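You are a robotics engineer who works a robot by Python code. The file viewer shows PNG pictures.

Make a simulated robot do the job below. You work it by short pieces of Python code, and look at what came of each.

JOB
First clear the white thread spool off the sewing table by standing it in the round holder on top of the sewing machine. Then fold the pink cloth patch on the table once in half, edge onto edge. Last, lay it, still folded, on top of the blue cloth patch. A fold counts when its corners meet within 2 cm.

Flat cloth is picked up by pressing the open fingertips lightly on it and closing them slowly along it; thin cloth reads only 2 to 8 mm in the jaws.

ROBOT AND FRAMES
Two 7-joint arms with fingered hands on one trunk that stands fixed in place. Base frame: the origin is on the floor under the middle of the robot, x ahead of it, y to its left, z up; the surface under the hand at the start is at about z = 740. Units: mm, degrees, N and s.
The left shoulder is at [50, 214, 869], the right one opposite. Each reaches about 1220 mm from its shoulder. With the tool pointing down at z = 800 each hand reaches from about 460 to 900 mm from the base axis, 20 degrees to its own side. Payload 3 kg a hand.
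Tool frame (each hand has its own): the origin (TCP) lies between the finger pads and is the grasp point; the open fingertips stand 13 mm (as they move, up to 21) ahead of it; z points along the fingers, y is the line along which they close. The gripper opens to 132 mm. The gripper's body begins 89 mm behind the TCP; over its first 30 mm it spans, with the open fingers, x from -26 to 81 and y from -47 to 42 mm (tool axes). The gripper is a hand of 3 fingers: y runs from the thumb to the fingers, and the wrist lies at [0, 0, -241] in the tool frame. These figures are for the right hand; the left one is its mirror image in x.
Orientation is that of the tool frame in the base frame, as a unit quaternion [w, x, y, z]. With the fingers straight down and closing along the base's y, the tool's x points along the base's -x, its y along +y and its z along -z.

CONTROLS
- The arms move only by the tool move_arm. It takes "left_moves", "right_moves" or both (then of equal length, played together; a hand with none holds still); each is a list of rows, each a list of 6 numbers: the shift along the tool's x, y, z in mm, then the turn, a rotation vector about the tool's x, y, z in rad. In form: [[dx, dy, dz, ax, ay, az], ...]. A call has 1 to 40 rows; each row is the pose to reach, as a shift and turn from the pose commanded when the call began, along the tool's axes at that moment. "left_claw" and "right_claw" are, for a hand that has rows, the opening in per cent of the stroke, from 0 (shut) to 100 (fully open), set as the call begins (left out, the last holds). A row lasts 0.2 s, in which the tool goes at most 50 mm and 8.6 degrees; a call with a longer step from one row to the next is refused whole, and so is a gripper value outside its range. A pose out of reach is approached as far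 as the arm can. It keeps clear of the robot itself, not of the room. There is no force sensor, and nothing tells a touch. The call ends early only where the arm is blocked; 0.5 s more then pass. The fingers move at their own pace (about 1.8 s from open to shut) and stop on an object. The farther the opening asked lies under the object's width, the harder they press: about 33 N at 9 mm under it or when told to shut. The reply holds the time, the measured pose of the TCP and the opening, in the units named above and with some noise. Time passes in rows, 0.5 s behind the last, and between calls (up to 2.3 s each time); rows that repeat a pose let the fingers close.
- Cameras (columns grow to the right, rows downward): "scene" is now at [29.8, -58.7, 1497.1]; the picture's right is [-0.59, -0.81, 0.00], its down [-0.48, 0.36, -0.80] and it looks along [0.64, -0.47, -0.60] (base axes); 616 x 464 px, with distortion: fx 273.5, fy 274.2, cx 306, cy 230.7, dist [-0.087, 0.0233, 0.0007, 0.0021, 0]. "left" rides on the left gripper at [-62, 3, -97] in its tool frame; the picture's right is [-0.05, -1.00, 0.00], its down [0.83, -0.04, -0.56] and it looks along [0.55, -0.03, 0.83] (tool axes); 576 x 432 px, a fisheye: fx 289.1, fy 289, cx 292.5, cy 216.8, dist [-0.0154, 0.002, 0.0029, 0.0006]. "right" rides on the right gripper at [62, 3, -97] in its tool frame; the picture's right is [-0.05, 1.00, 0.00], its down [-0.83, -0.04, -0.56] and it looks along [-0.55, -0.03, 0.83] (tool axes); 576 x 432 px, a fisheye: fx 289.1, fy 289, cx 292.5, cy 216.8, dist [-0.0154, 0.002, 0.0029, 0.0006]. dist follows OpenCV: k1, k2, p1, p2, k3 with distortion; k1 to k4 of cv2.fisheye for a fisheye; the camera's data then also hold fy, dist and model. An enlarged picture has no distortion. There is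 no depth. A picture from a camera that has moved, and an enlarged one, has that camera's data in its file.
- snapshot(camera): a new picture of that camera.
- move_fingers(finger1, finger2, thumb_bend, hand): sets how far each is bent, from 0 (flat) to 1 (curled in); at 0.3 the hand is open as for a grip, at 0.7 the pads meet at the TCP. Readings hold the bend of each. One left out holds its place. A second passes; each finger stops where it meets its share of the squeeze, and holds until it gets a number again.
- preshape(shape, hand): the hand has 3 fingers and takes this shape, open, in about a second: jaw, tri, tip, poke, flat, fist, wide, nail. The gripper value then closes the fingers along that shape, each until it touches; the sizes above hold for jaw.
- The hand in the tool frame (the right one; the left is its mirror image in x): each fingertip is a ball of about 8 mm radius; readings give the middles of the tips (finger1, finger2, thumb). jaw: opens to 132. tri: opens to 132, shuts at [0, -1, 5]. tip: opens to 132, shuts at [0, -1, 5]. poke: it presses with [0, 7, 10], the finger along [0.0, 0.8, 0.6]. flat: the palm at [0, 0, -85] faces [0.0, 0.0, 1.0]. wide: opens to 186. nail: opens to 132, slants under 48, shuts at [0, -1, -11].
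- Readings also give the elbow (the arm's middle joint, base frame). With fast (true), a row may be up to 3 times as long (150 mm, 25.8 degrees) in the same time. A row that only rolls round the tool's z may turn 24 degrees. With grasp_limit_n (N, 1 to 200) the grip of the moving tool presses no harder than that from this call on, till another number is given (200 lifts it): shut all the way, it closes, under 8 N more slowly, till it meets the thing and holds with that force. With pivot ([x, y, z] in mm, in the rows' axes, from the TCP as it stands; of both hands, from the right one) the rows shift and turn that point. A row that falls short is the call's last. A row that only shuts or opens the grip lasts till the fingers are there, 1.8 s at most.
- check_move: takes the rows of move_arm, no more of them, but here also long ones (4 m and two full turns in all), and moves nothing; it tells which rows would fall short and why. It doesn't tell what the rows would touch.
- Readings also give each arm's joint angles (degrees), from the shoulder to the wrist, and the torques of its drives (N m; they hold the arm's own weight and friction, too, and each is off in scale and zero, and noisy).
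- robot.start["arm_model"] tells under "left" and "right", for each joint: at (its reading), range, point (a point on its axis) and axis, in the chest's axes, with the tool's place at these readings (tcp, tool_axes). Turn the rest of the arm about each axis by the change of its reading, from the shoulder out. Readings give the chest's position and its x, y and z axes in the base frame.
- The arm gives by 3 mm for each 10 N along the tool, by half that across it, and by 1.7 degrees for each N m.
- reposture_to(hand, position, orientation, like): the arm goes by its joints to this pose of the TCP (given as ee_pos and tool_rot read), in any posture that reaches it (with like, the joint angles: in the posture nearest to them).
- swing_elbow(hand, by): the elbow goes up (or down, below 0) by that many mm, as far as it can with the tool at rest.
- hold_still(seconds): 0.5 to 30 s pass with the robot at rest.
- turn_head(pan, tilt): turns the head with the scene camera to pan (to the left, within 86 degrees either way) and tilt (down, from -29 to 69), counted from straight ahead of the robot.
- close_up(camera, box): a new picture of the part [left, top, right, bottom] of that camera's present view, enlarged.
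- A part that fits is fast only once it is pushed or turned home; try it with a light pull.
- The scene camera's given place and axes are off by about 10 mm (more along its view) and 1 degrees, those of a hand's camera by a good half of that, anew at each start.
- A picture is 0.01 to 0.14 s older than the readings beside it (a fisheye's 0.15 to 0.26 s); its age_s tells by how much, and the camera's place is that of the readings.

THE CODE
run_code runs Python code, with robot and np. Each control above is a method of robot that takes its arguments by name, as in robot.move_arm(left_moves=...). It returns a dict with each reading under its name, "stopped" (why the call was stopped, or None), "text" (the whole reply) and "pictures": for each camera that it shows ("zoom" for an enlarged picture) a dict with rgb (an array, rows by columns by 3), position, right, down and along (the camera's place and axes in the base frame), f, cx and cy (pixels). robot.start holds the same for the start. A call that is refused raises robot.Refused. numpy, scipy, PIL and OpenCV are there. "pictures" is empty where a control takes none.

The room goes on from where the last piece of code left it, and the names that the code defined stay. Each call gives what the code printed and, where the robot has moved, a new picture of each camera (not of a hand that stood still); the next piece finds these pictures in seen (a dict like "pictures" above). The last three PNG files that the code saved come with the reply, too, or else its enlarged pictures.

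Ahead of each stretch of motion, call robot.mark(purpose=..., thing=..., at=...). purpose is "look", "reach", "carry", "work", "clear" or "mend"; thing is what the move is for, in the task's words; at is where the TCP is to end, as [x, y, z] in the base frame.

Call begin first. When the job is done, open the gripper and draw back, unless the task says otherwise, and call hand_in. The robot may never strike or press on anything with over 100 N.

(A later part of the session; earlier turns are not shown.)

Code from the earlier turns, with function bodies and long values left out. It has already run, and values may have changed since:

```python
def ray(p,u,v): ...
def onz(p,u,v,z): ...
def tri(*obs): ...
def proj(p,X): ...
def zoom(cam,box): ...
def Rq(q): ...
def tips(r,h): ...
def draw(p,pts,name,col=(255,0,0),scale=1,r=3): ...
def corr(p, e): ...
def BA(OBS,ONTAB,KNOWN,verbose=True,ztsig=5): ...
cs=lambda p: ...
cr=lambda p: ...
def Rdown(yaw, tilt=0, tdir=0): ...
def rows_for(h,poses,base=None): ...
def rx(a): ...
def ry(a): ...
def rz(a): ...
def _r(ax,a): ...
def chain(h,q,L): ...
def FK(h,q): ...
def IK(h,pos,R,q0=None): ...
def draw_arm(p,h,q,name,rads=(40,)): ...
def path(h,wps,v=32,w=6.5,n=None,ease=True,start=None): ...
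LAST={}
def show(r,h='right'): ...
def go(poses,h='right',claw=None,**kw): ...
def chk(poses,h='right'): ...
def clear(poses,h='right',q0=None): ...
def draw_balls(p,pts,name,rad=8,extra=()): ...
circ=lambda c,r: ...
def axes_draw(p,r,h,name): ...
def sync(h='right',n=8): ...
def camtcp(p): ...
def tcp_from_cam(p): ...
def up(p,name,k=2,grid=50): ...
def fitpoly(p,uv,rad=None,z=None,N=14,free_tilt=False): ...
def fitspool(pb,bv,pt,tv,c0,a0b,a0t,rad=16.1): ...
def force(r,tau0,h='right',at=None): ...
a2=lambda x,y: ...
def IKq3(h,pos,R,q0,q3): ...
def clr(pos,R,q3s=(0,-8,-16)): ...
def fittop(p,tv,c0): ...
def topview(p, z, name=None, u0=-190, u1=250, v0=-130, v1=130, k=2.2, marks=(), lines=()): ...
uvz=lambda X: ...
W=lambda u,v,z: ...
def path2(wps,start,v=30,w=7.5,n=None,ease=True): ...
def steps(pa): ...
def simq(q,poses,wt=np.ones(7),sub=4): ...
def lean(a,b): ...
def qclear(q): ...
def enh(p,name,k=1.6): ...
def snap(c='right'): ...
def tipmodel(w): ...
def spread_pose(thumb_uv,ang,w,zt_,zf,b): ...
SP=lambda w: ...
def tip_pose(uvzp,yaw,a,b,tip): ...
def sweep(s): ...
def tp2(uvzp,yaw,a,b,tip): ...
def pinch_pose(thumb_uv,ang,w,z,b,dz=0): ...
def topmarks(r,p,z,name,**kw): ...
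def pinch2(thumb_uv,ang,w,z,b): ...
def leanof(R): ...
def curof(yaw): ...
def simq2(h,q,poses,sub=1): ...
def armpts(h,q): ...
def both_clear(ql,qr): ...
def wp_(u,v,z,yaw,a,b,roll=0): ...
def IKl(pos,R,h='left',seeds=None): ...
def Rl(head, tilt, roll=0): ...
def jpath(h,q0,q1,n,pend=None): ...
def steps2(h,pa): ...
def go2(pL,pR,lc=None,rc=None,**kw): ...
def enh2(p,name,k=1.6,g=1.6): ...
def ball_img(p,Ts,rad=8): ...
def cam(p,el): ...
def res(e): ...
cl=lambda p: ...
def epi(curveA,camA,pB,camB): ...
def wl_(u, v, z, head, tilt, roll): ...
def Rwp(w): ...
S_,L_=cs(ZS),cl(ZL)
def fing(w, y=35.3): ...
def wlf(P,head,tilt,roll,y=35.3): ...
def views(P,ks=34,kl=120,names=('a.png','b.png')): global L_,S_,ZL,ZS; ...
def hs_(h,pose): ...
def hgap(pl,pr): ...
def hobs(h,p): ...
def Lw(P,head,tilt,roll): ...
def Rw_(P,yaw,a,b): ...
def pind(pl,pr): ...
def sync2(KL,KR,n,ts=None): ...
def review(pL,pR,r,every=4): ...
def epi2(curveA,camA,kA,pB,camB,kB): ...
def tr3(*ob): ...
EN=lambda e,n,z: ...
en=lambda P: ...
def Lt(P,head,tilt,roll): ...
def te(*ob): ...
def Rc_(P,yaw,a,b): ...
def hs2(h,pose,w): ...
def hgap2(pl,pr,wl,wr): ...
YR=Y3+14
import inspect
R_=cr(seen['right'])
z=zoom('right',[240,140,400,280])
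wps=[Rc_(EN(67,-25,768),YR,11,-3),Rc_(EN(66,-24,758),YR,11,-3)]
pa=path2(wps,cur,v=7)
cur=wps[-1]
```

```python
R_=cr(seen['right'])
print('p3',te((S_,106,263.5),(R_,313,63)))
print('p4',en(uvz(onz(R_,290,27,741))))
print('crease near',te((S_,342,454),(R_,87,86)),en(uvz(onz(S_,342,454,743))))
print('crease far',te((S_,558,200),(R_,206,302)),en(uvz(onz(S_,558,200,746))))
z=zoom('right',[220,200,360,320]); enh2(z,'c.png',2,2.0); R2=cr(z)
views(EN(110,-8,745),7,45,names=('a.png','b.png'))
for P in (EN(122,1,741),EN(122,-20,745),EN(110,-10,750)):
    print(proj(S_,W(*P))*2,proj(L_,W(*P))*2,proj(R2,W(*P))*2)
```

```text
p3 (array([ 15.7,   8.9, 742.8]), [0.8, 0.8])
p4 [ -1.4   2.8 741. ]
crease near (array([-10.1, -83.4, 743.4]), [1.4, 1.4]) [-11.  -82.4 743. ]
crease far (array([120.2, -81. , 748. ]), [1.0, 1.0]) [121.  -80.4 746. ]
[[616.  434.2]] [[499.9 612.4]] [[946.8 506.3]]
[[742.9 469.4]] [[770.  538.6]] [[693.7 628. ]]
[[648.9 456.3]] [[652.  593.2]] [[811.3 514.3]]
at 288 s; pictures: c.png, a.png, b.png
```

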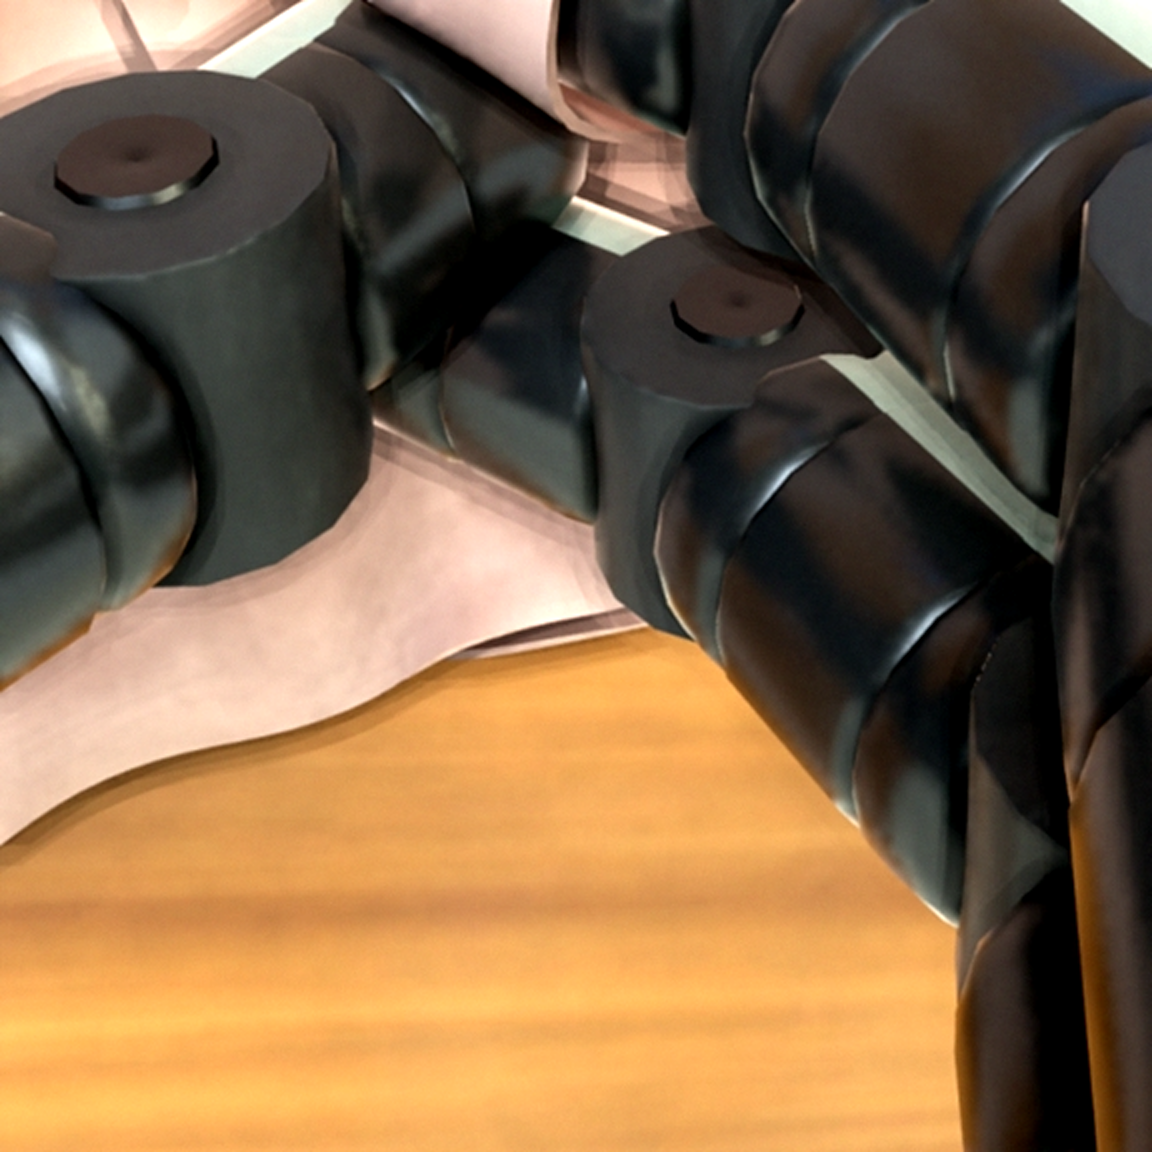

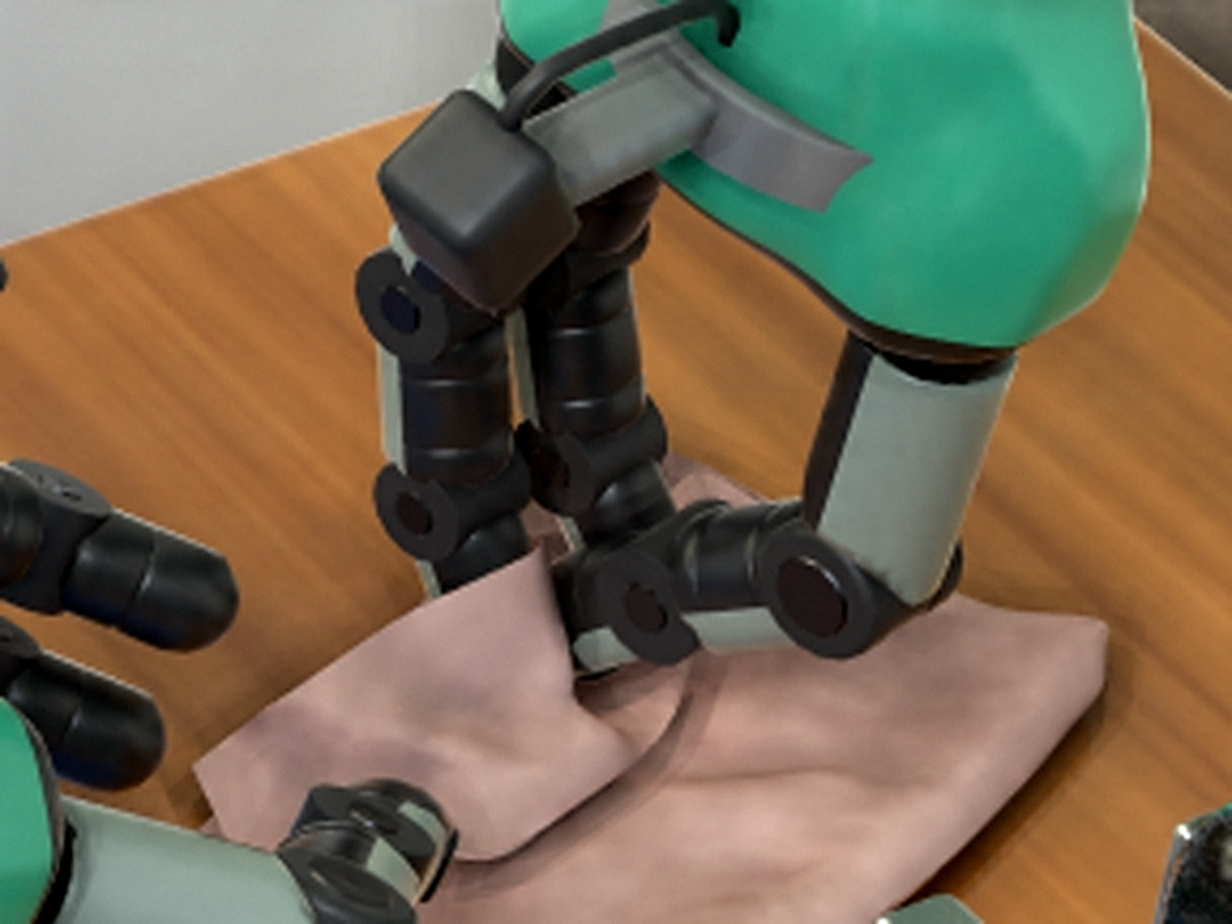

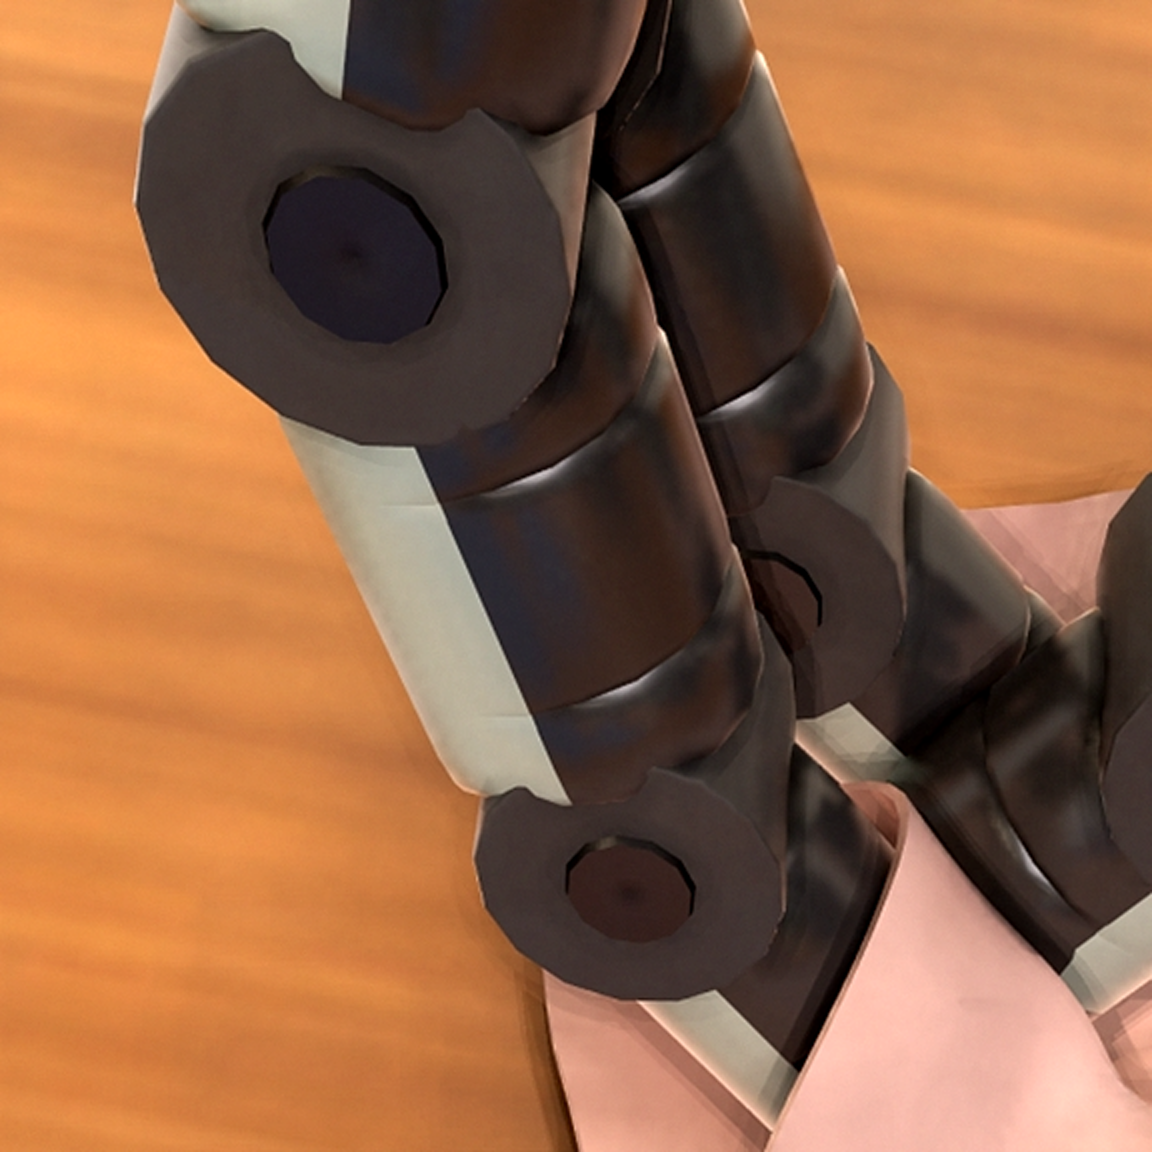

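```python
robot.mark(purpose='clear',thing='pink cloth patch',at=list(cur[0].round()))
r84=r=robot.move_fingers(hand='right',finger1=0.48,finger2=0.48); LAST['r']=r
print(r['right_bend'],r['right_fingertips'],[en(uvz(t)) for t in tips(r,'right')],r['right_joint torques'])
views(EN(60,-30,750),16,130); enh2(snap('right'),'c.png',2,1.3)
```

```text
[0.61, 0.65, 0.95] [[12.0, 22.9, 6.3], [-11.2, 16.8, 4.6], [0.3, 12.4, -3.6]] [array([ 58.9,   0.6, 760.6]), array([ 80.4, -10.1, 760.9]), array([ 68. , -13.7, 768.1])] [-0.5, -23.86, 0.38, -4.28, 0.29, -0.15, -0.03]
at 290 s; pictures: scene, right, a.png, b.png, c.png
```

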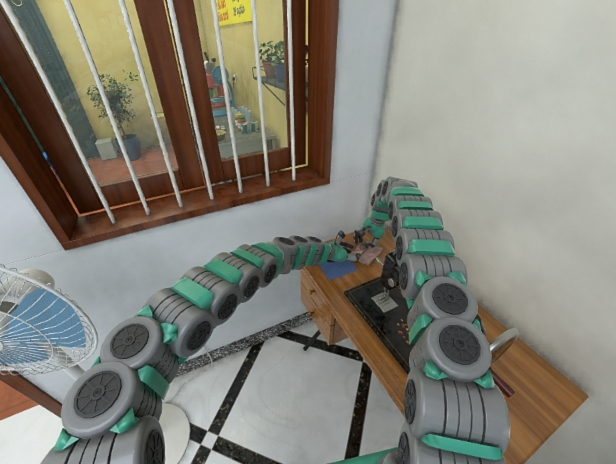

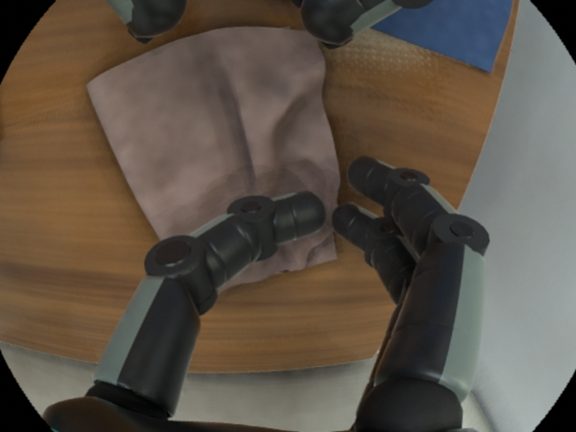

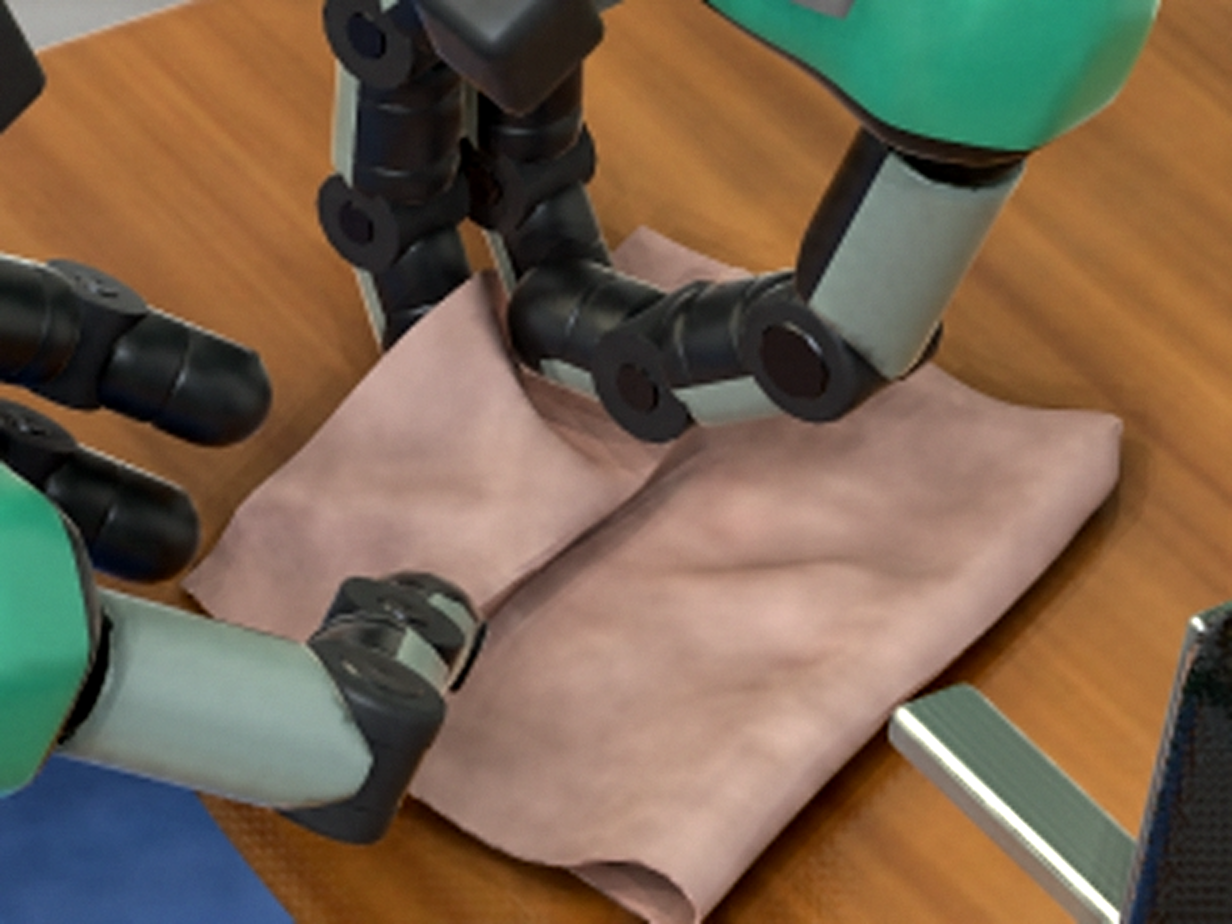

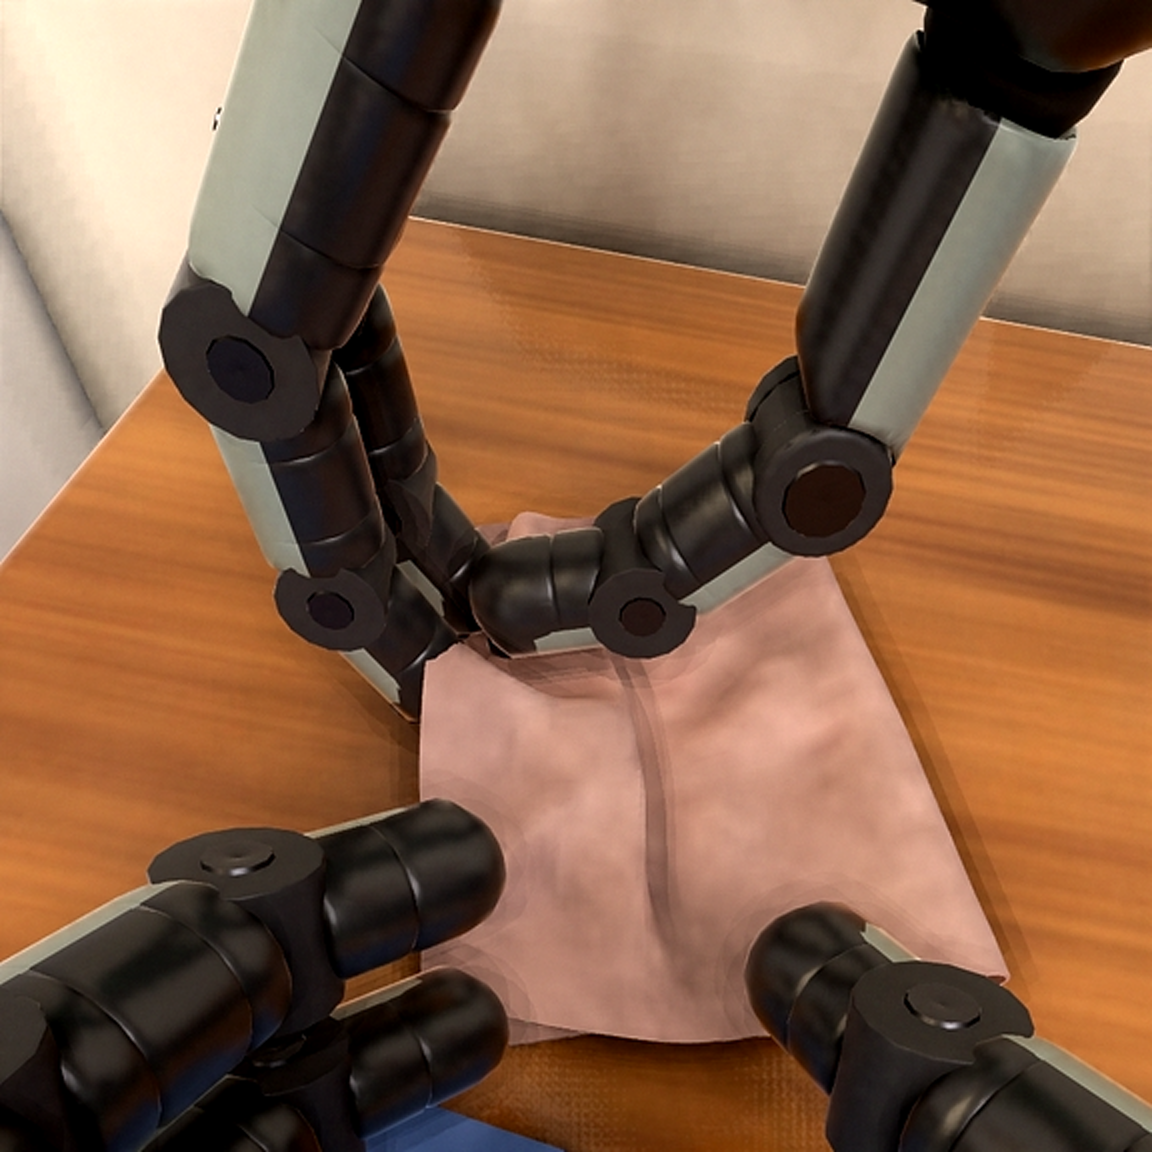

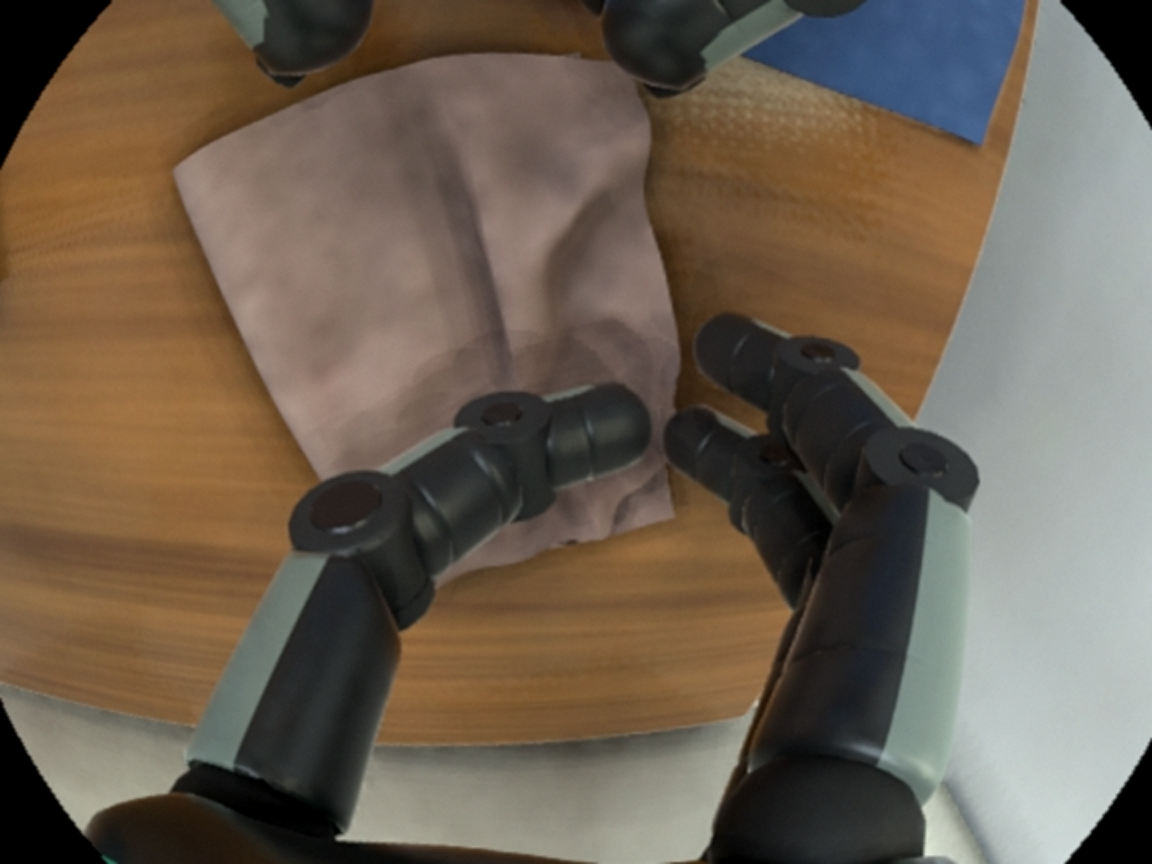

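```python
views(EN(60,-30,750),16,130); pr=snap('right'); enh2(pr,'c.png',2,1.3); R_=cr(pr)
rr=robot.snapshot(camera='right'); print(rr['text'])
```

```text
taken
at 290 s; pictures: a.png, b.png, c.png
```

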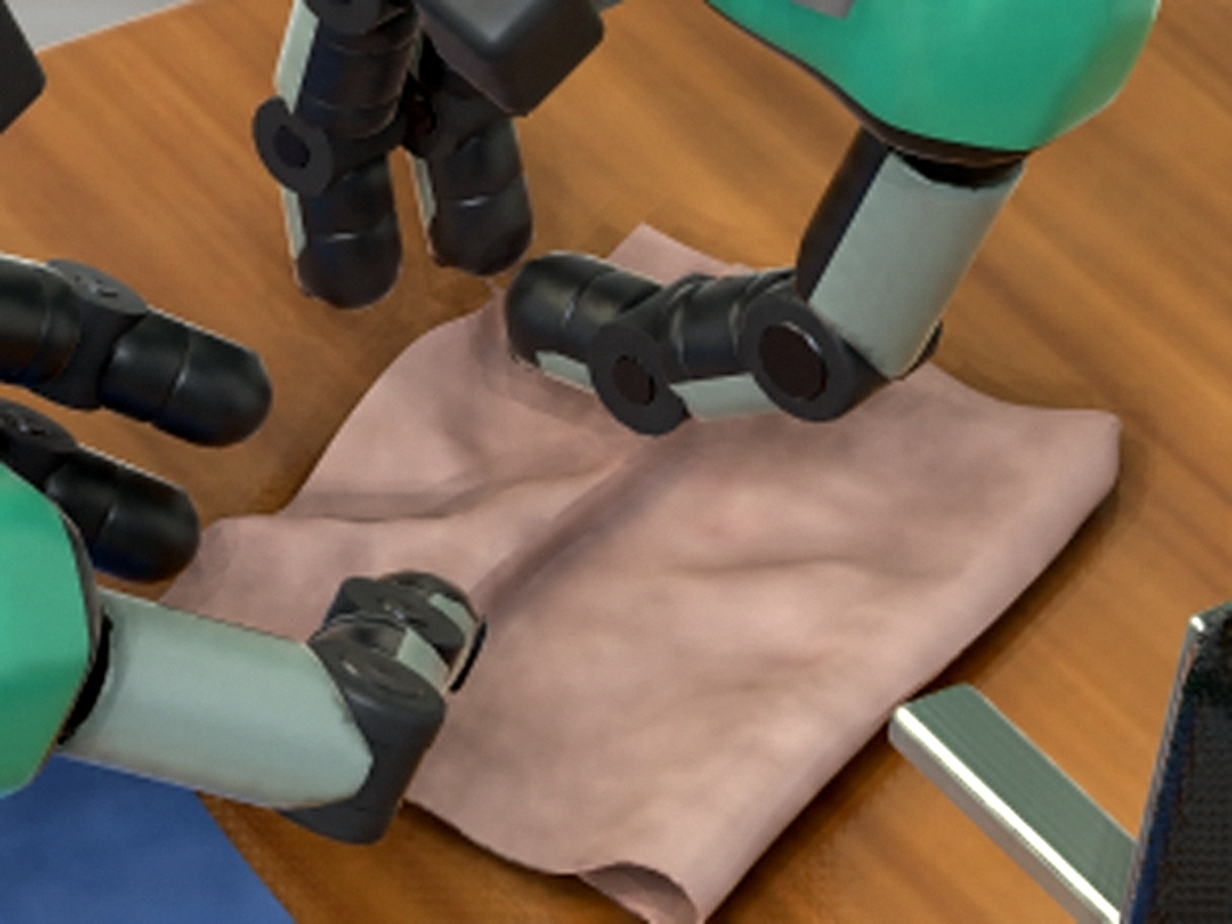

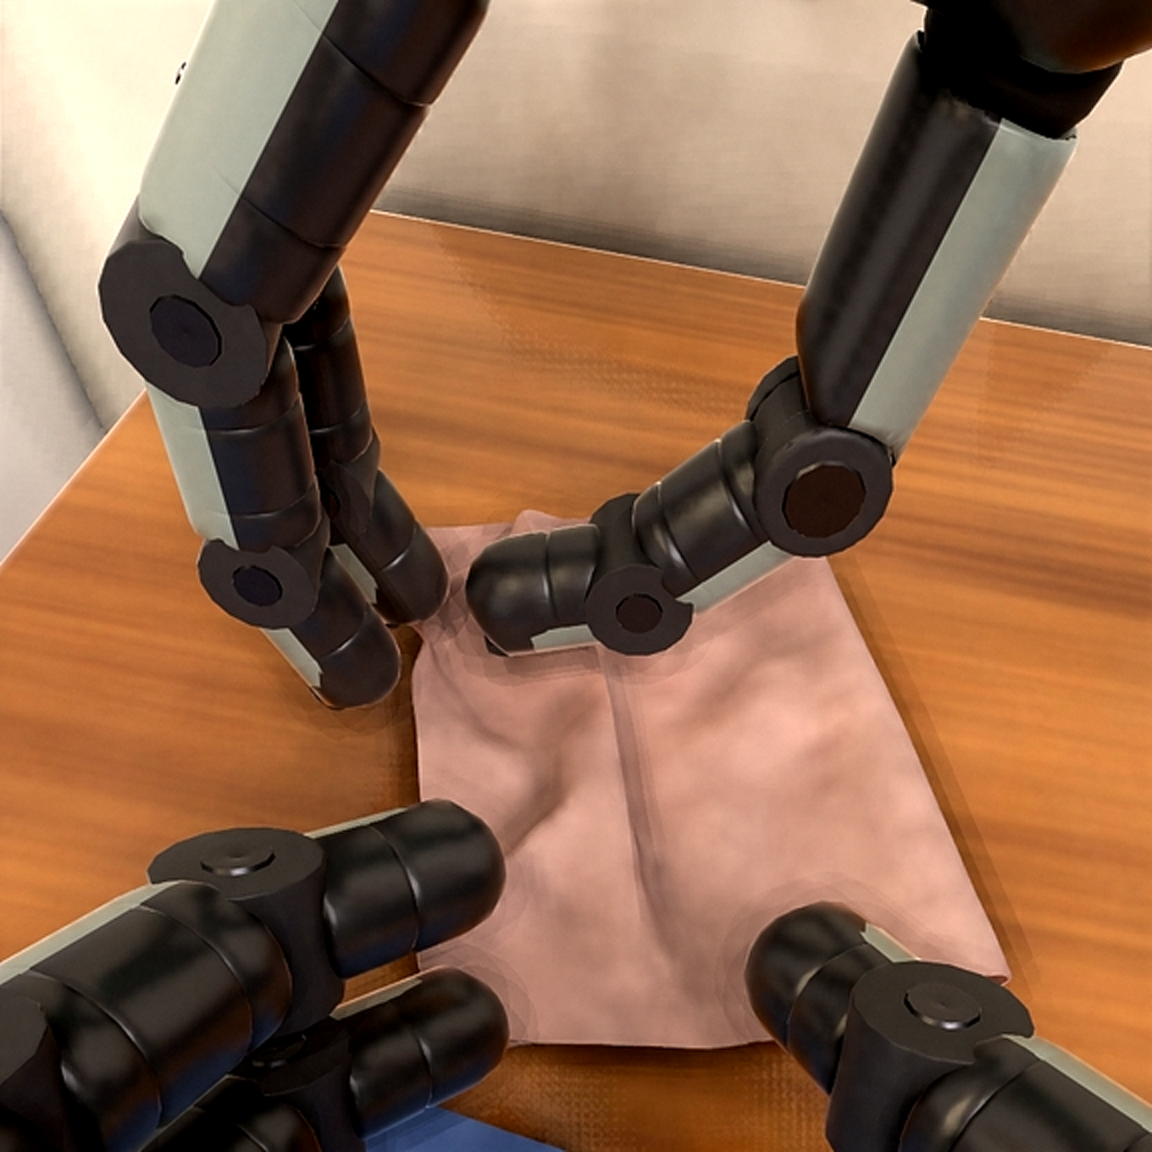

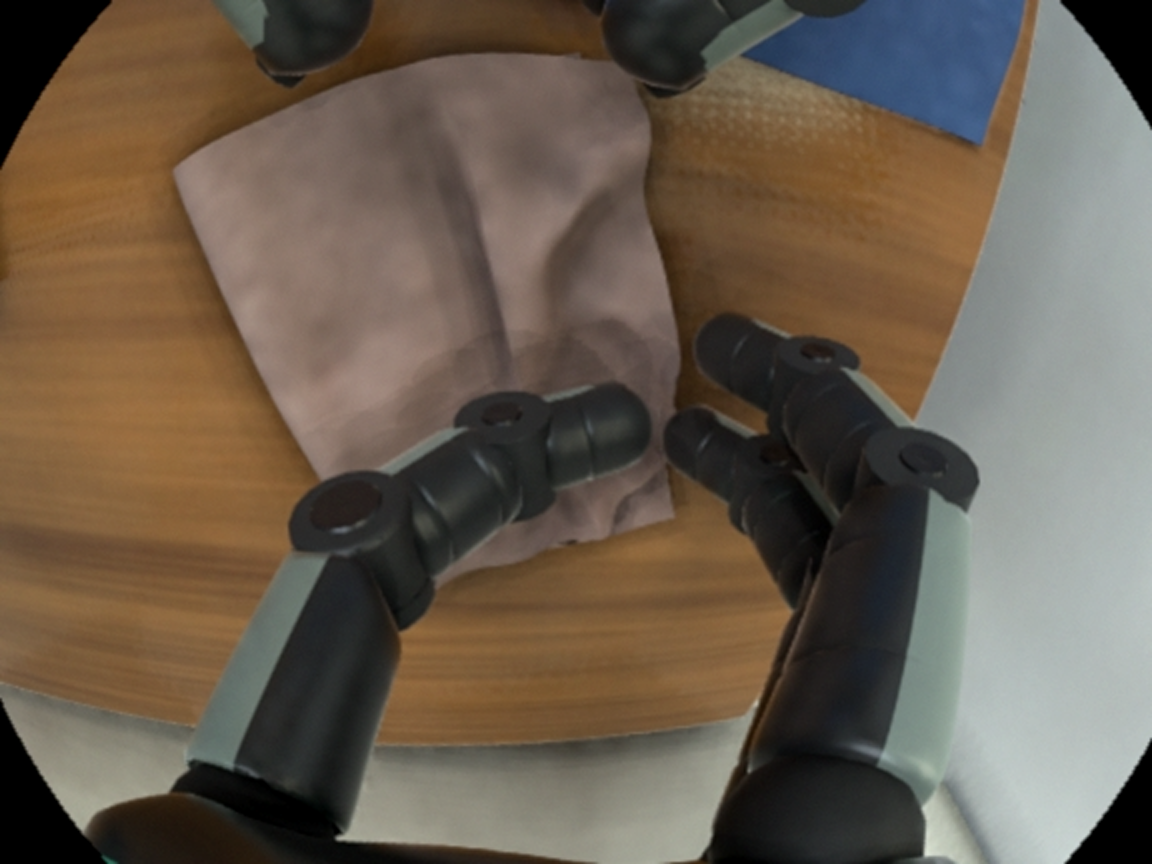

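```python
z=zoom('right',[260,0,360,80]); enh2(z,'a.png',2,2.0); RA=cr(z)
z=zoom('right',[270,210,360,290]); enh2(z,'b.png',2,2.0); RB=cr(z)
z=zoom('left',[225,130,315,220]); enh2(z,'c.png',2,1.6); LB=cl(z)
print(RA['rgb'].shape,RB['rgb'].shape,LB['rgb'].shape)
for P in (EN(122,1,741),EN(-1.4,2.8,741)):
    print(proj(RA,W(*P))*2,proj(RB,W(*P))*2,proj(LB,W(*P))*2)
```

```text
(576, 576, 3) (576, 576, 3) (576, 576, 3)
[[ 773.  2792.8]] [[844.  612.5]] [[ -44.2 -564.1]]
[[345.6 482.6]] [[  245.4 -2622.3]] [[ 230.3 1274.4]]
at 290 s; pictures: a.png, b.png, c.png
```

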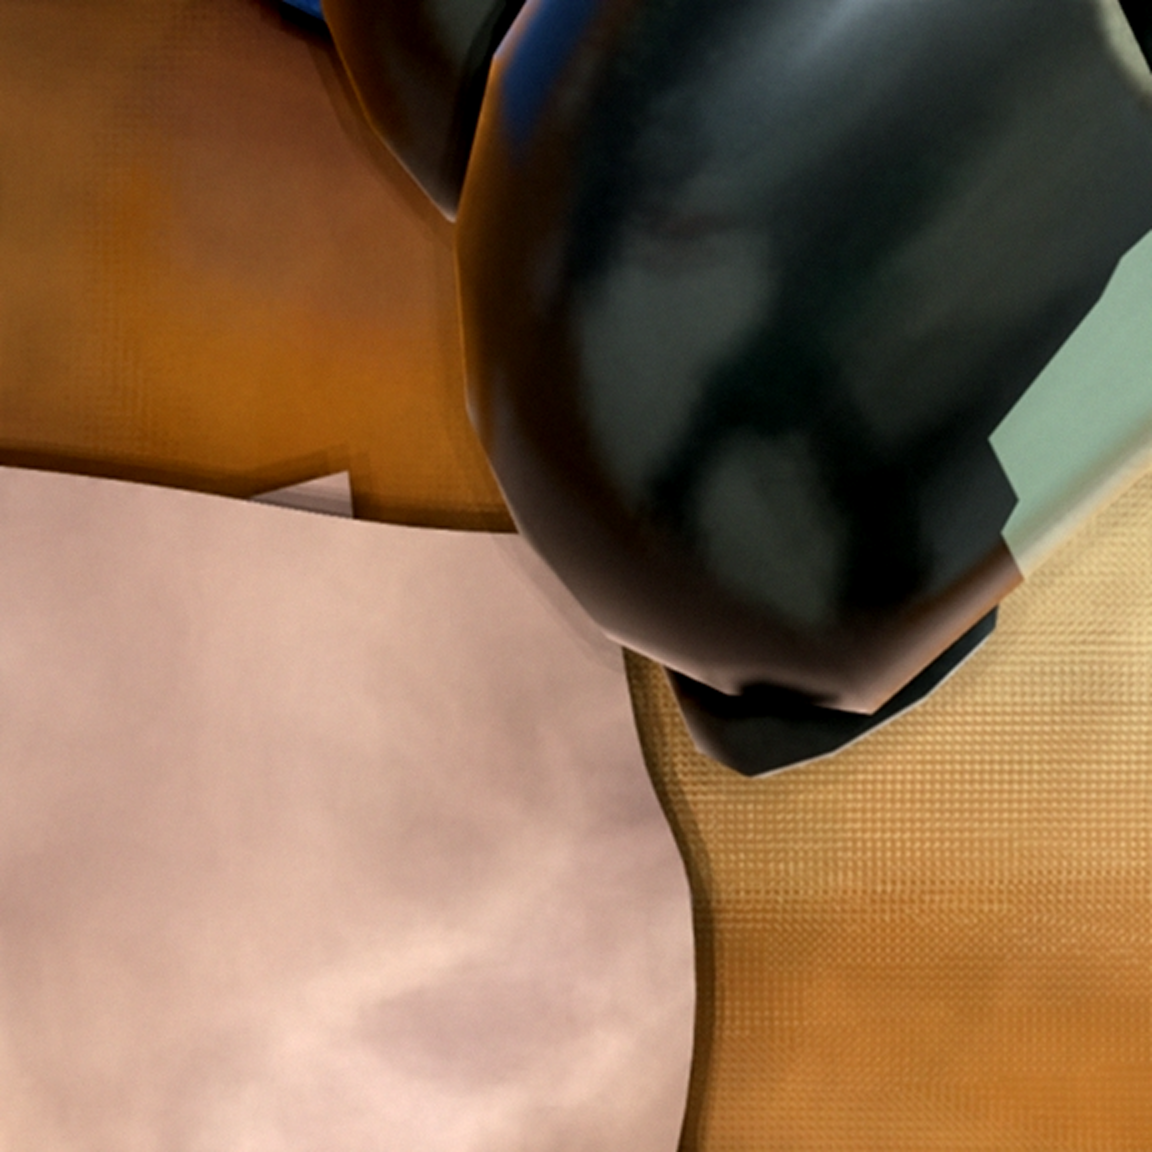

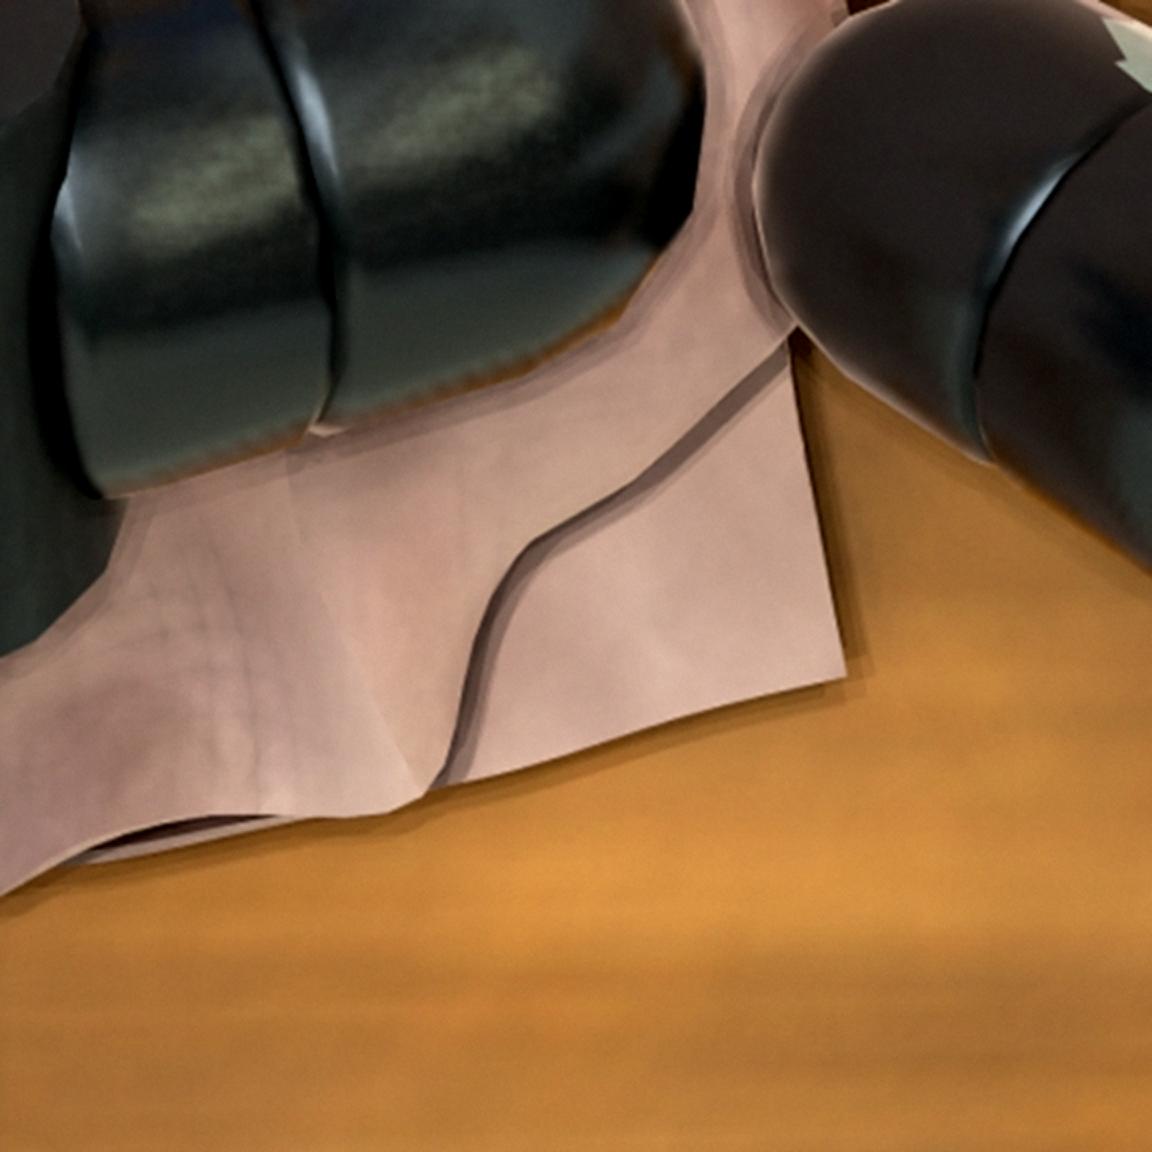

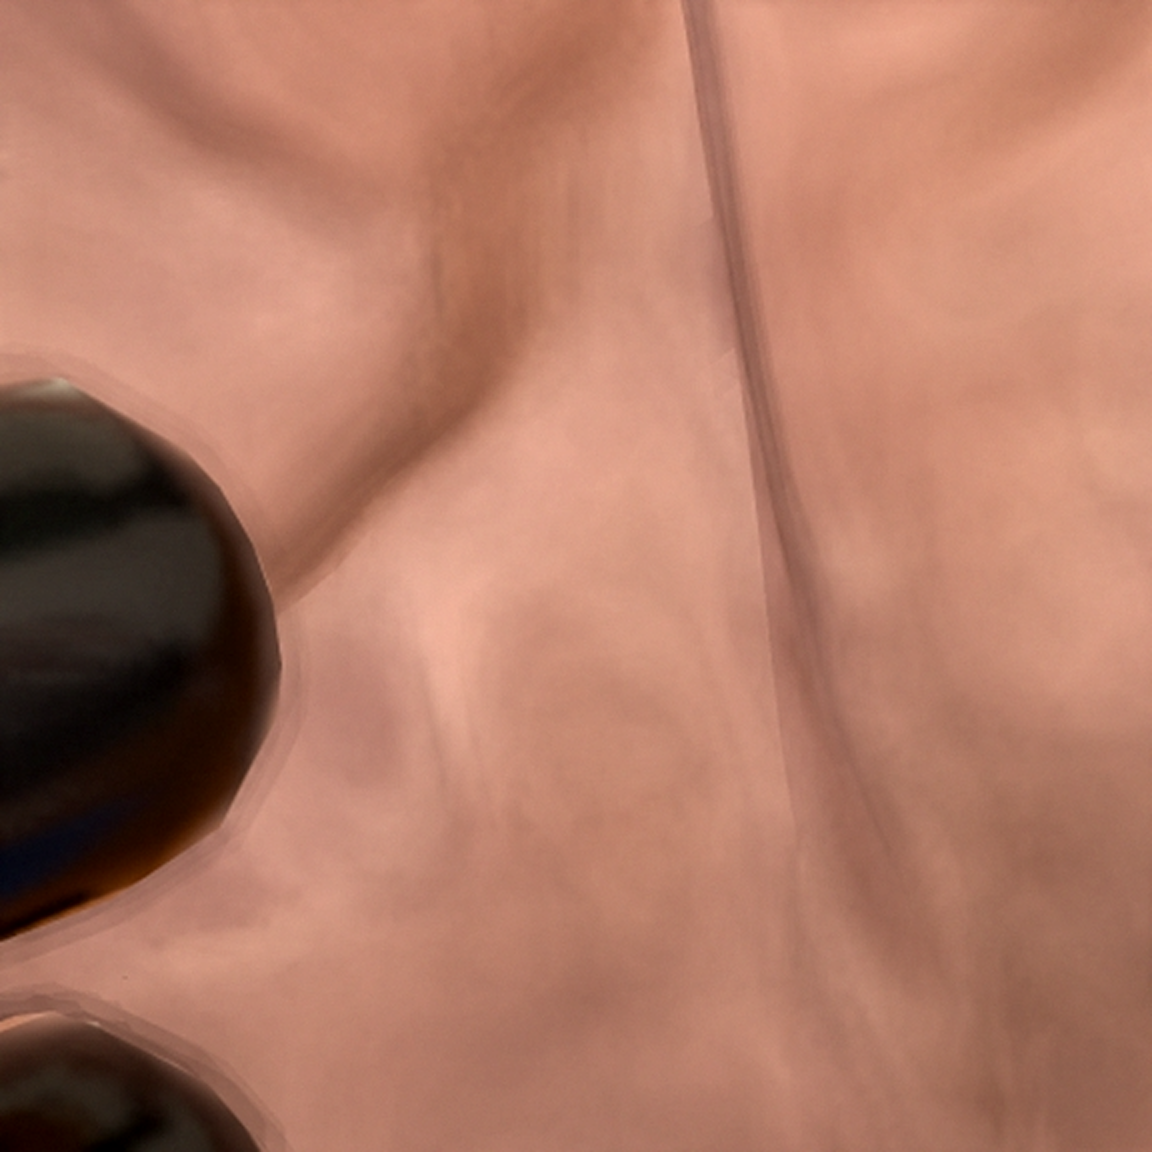

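```python
for px in ((422,338),(215,395),(265,270),(397,162)):
    print(px,[en(uvz(onz(RB,*px,z))) for z in (741,745,750)])
print('p3~',[en(uvz(onz(RA,307,267,z))) for z in (741,744)], 'p4',en(uvz(onz(RA,174,235,741))))
z=zoom('right',[300,160,380,240]); enh2(z,'c.png',2,2.0); RC=cr(z)
views(EN(100,0,745),7,35,names=('a.png','b.png'))
for P in (EN(124,1,741),EN(100,3,744),EN(90,3,744)):
    print(proj(S_,W(*P))*2,proj(L_,W(*P))*2,proj(RC,W(*P))*2)
```

```text
(422, 338) [array([126. ,   0.4, 741. ]), array([121.9,  -0.3, 745. ]), array([116.9,  -1.2, 750. ])]
(215, 395) [array([124.8, -20.1, 741. ]), array([120.8, -20.1, 745. ]), array([115.8, -20.2, 750. ])]
(265, 270) [array([111.7, -12.4, 741. ]), array([108.1, -12.7, 745. ]), array([103.7, -13.1, 750. ])]
(397, 162) [array([104.3,   1.4, 741. ]), array([101. ,   0.7, 745. ]), array([ 96.8,  -0.3, 750. ])]
p3~ [array([  2.6,  12.9, 741. ]), array([  2.6,  12. , 744. ])] p4 [ -1.7   3.  741. ]
[[695.7 429. ]] [[574.4 417.3]] [[ 525.7 1368.2]]
[[607.1 486.3]] [[576.8 657.1]] [[509.  961.4]]
[[573.4 519.3]] [[597.9 784.9]] [[469.1 754.7]]
at 290 s; pictures: c.png, a.png, b.png
```

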